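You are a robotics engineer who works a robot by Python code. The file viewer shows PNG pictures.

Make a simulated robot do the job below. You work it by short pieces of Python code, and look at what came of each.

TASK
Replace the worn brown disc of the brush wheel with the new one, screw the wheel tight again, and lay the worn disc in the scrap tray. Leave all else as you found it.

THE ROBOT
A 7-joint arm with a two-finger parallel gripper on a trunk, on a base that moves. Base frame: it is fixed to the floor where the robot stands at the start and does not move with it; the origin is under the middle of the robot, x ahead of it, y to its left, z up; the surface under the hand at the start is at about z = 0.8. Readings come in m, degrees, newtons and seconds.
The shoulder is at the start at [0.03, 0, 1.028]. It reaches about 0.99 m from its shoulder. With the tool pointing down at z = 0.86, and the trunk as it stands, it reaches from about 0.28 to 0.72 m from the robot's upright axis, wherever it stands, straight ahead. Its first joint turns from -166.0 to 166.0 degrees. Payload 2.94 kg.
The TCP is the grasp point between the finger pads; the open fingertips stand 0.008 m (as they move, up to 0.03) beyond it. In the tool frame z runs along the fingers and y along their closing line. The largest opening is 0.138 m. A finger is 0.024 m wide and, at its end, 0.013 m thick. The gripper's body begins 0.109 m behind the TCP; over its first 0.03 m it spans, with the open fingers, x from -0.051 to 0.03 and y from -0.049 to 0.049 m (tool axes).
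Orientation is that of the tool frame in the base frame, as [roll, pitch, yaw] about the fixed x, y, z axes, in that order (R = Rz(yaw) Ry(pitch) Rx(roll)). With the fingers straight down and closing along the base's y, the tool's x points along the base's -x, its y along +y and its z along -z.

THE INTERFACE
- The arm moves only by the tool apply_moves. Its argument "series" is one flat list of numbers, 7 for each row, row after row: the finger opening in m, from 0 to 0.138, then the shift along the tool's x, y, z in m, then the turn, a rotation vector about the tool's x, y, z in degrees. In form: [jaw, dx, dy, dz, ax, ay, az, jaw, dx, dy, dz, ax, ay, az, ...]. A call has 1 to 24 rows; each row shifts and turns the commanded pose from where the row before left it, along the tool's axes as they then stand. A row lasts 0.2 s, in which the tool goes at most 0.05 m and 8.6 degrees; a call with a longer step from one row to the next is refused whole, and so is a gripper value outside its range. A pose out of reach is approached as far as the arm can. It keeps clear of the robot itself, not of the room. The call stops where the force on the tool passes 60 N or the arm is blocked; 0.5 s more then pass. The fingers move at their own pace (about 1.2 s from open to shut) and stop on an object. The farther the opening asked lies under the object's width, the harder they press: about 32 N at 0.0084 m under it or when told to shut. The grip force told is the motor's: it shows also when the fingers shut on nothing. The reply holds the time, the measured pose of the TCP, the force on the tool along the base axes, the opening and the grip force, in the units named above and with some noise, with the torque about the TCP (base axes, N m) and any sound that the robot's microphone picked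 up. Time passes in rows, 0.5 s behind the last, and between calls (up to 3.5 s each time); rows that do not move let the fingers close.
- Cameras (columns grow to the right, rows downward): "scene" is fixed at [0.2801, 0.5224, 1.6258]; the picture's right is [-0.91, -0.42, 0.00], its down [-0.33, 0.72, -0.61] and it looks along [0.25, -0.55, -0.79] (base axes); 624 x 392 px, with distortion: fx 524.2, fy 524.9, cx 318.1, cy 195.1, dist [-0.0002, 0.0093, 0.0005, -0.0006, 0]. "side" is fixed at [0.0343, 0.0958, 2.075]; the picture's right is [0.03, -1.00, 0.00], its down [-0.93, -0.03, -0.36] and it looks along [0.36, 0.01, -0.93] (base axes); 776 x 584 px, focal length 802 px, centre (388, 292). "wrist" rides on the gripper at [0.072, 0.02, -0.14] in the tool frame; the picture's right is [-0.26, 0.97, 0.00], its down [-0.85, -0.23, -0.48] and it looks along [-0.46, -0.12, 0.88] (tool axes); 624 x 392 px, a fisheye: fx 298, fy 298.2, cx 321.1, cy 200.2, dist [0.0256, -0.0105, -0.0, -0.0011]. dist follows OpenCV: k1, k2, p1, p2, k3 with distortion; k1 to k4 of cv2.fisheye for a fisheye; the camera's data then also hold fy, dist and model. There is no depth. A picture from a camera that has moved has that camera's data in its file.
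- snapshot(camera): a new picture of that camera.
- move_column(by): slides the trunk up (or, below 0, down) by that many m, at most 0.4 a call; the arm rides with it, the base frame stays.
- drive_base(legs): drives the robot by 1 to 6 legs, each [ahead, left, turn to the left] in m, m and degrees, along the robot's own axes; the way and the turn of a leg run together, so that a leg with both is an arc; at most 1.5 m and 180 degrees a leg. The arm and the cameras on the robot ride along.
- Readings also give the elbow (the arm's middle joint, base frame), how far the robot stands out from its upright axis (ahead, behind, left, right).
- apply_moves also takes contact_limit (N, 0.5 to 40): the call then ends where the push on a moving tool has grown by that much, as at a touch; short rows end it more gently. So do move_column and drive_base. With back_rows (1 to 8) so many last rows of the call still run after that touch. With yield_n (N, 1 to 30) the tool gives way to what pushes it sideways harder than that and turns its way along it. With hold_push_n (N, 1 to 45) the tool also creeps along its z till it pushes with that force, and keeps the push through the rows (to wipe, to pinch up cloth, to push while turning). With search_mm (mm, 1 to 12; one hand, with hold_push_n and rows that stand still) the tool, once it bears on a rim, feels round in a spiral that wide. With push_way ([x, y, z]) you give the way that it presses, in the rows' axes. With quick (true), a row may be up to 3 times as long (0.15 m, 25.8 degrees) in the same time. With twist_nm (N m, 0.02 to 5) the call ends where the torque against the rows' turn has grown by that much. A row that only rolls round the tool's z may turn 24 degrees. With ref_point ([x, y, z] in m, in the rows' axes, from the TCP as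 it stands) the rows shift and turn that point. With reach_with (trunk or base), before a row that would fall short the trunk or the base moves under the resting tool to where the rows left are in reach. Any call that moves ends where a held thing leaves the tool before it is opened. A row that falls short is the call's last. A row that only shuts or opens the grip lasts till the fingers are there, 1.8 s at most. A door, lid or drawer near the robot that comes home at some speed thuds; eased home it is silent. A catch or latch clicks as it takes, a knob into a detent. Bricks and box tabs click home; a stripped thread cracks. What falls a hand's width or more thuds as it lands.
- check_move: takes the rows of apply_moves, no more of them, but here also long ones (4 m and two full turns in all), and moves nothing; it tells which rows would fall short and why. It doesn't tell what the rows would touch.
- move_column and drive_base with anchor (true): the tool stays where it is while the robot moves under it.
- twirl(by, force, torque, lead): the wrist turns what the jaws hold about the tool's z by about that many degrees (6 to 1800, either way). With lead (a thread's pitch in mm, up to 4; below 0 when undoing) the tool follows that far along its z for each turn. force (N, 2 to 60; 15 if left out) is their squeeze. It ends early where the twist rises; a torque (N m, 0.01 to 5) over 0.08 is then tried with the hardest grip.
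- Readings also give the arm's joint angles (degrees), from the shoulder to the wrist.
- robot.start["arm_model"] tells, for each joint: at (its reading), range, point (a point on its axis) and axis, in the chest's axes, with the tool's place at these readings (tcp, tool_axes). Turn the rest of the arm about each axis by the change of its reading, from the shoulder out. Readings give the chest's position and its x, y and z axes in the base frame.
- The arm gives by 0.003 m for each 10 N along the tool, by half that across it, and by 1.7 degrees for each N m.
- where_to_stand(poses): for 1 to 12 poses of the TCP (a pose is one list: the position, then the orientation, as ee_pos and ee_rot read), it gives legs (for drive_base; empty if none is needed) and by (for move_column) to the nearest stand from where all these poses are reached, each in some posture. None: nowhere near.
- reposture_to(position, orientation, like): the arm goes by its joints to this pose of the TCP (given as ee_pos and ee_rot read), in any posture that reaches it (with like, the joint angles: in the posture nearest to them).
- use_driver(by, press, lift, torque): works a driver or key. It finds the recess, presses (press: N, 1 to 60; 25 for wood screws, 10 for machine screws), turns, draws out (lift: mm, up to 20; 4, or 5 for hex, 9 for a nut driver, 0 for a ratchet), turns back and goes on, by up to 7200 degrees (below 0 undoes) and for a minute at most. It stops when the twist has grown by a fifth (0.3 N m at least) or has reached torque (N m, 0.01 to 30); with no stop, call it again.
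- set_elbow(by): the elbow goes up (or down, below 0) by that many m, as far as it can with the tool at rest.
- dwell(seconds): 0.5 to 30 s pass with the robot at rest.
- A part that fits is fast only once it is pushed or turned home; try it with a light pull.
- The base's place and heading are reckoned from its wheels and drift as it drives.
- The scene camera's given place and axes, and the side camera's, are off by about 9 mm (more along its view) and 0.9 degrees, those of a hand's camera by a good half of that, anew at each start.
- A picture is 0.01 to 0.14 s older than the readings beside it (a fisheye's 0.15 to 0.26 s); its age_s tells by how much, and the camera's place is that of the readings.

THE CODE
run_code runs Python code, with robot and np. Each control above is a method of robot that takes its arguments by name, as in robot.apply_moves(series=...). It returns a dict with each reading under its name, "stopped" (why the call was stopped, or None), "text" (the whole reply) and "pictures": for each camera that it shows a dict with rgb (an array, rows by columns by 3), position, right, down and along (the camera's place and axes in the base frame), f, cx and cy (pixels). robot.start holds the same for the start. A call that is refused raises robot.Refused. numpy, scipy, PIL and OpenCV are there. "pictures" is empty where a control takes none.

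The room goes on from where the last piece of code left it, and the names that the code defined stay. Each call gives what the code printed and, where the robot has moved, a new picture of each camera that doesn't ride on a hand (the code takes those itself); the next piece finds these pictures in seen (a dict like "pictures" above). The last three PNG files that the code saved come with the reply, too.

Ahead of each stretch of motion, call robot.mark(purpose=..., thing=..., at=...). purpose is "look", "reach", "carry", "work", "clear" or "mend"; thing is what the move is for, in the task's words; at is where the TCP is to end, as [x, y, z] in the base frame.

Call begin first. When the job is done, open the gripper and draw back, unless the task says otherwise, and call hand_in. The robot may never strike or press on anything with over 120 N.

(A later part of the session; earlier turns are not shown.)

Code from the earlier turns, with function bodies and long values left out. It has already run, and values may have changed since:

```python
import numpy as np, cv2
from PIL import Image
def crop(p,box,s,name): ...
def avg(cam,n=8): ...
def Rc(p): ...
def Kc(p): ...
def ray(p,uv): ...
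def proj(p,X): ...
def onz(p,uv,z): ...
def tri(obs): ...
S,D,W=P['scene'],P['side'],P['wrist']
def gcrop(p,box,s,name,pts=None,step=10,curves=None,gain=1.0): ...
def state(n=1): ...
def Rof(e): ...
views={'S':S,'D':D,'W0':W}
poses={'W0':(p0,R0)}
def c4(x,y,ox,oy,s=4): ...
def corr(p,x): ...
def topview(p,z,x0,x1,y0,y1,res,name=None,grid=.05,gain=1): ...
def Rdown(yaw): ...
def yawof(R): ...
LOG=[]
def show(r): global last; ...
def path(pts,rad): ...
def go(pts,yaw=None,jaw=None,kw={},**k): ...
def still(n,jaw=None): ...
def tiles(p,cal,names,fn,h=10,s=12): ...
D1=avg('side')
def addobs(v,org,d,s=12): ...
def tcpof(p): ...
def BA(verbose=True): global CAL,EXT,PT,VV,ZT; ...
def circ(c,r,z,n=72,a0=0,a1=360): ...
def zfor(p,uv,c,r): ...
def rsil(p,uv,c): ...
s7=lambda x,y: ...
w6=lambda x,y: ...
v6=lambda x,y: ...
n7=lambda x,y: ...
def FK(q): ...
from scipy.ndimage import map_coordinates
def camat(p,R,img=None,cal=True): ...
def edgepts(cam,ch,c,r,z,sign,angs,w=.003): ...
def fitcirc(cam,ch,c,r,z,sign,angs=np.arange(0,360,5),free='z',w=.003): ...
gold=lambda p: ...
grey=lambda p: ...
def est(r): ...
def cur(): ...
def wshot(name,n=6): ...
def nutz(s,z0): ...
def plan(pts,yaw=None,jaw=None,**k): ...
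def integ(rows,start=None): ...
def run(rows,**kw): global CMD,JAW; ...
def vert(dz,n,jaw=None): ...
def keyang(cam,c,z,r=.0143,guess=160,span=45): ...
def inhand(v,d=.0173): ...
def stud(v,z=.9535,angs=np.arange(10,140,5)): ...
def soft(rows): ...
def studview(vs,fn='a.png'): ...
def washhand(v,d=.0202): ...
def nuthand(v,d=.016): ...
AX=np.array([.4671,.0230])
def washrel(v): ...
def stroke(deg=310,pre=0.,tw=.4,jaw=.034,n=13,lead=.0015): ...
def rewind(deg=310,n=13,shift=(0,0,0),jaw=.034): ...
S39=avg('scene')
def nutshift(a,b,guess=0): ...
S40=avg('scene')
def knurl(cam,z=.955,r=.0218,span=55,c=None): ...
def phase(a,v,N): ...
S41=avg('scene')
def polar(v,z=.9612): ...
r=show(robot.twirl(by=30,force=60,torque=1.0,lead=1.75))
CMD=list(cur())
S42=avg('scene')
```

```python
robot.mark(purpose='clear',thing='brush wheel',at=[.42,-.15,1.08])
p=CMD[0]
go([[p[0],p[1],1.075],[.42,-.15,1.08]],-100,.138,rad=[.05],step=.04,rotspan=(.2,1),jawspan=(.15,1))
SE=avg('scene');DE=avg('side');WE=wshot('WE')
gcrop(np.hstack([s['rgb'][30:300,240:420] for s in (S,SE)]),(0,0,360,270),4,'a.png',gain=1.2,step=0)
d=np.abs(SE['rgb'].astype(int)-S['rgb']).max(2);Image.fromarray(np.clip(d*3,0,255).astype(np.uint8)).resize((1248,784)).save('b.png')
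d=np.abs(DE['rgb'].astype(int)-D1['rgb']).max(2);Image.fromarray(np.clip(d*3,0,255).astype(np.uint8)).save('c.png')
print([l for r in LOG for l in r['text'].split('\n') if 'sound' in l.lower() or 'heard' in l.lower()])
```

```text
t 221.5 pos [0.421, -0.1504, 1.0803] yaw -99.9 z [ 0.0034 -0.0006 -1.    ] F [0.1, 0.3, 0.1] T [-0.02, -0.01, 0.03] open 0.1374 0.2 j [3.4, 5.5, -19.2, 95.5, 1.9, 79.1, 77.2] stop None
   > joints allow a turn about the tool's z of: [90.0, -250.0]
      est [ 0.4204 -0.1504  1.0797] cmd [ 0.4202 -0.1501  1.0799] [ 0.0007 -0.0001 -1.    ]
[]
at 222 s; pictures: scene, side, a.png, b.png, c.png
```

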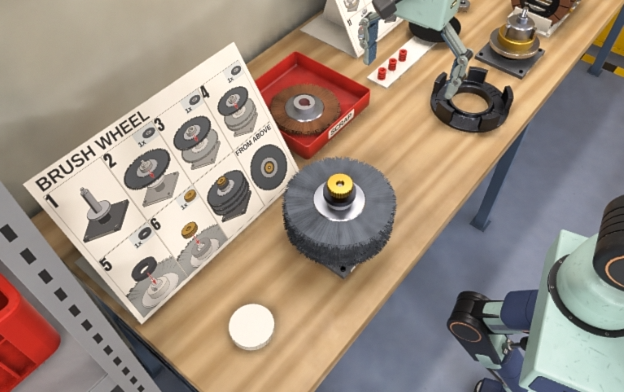

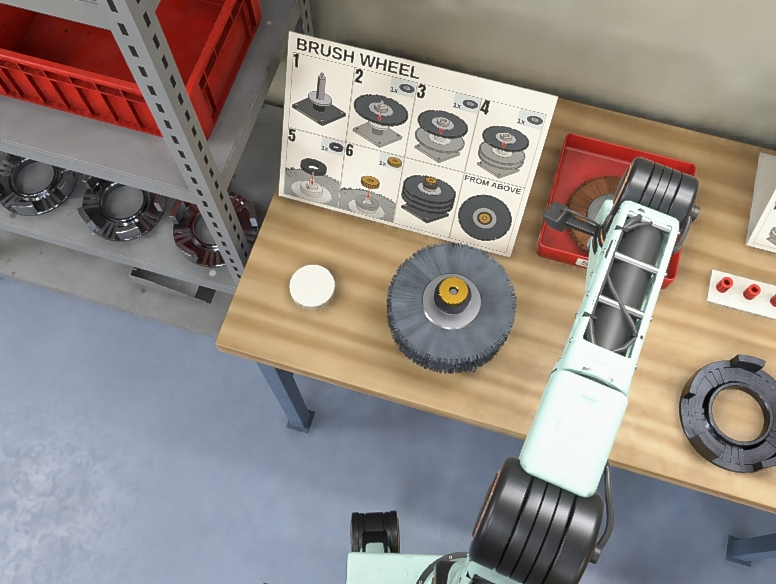

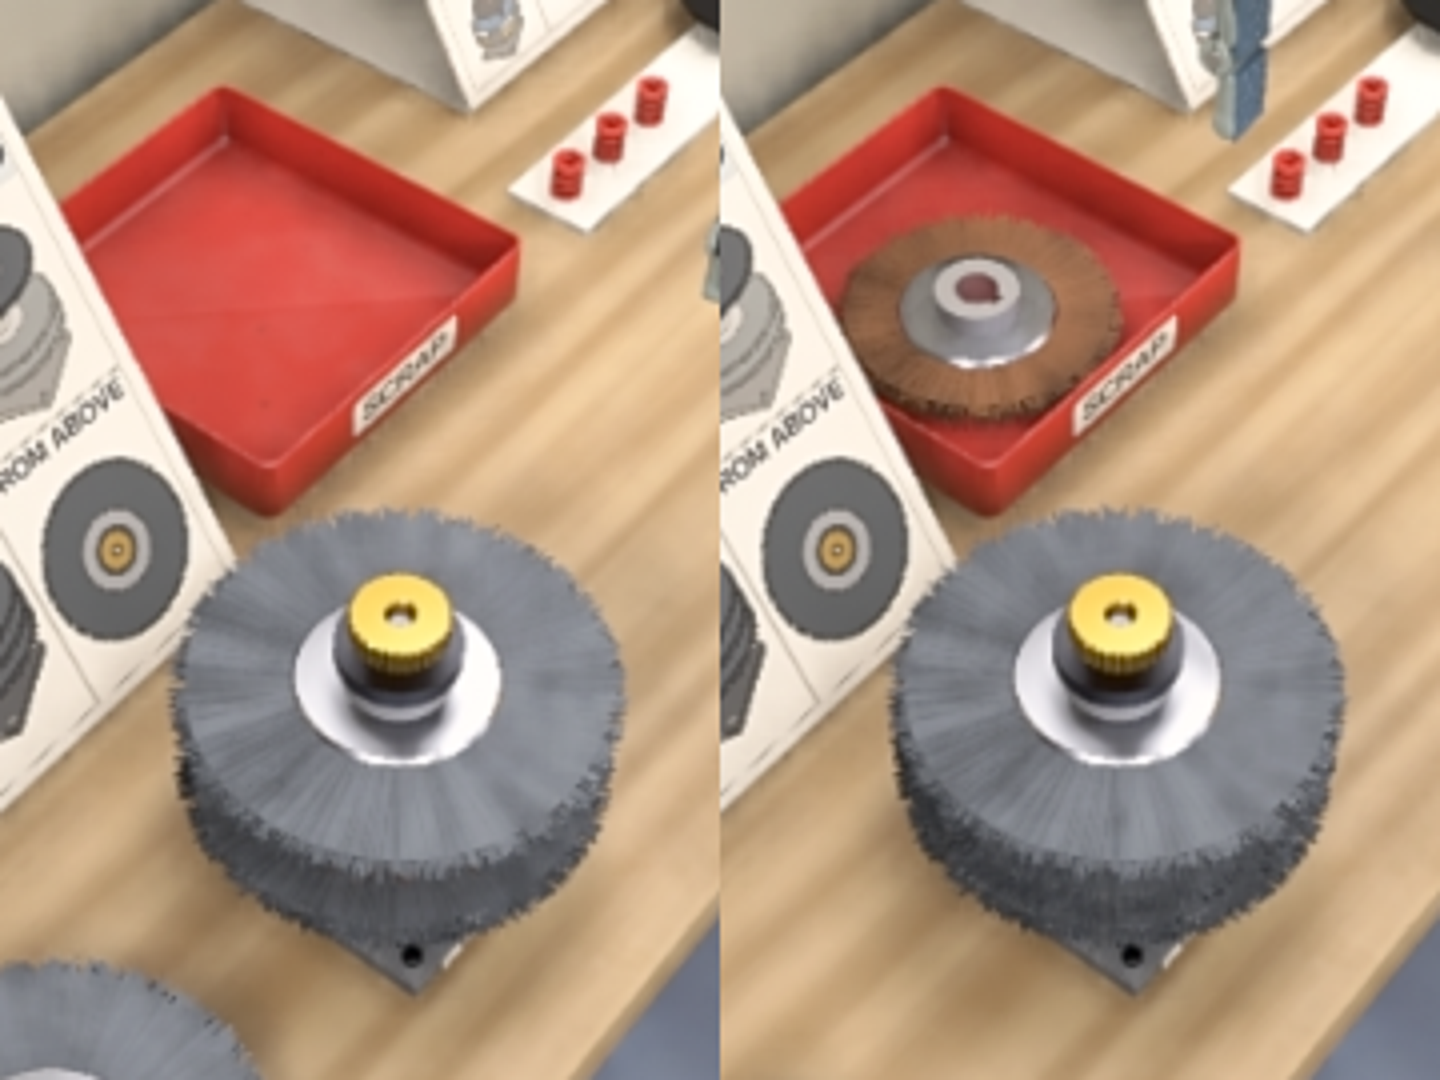

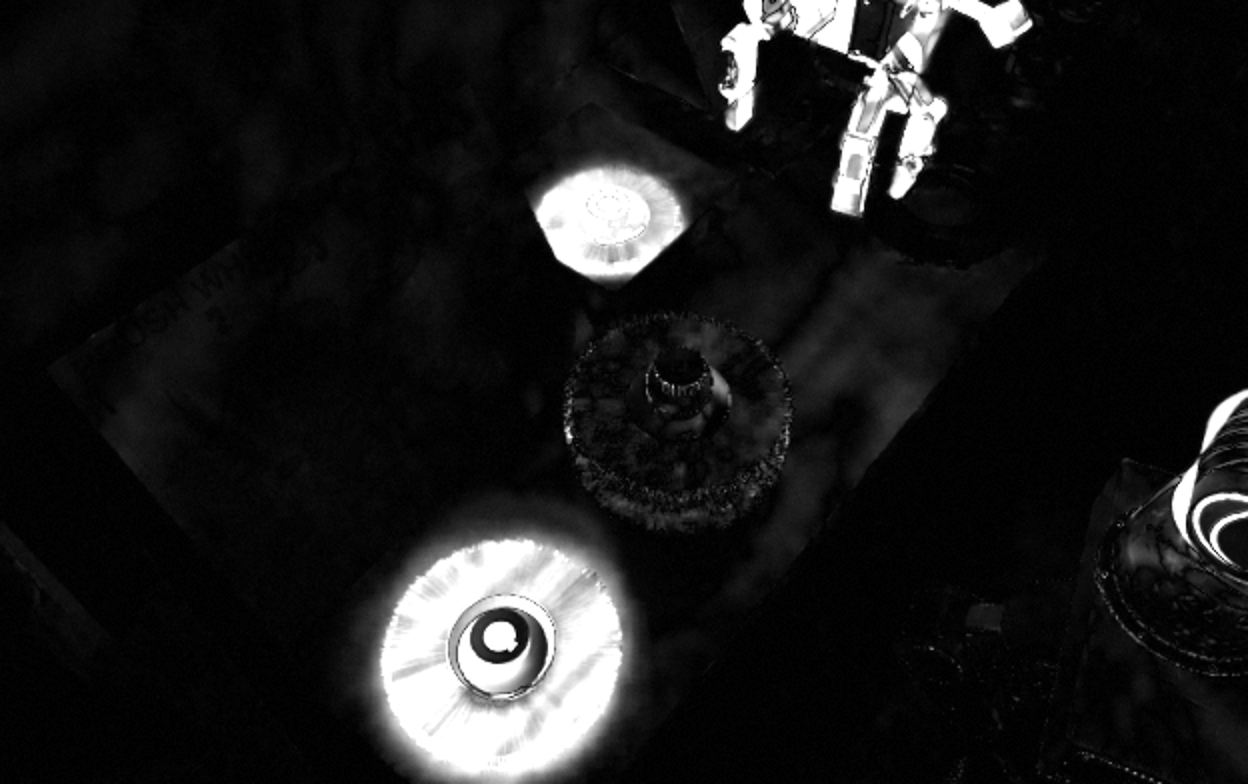

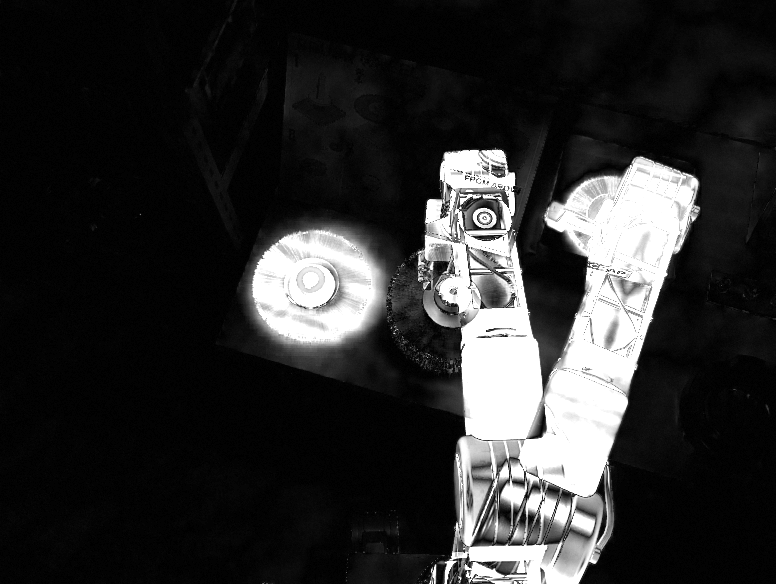

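Request:
hand_in()

```text
Handed in.
```

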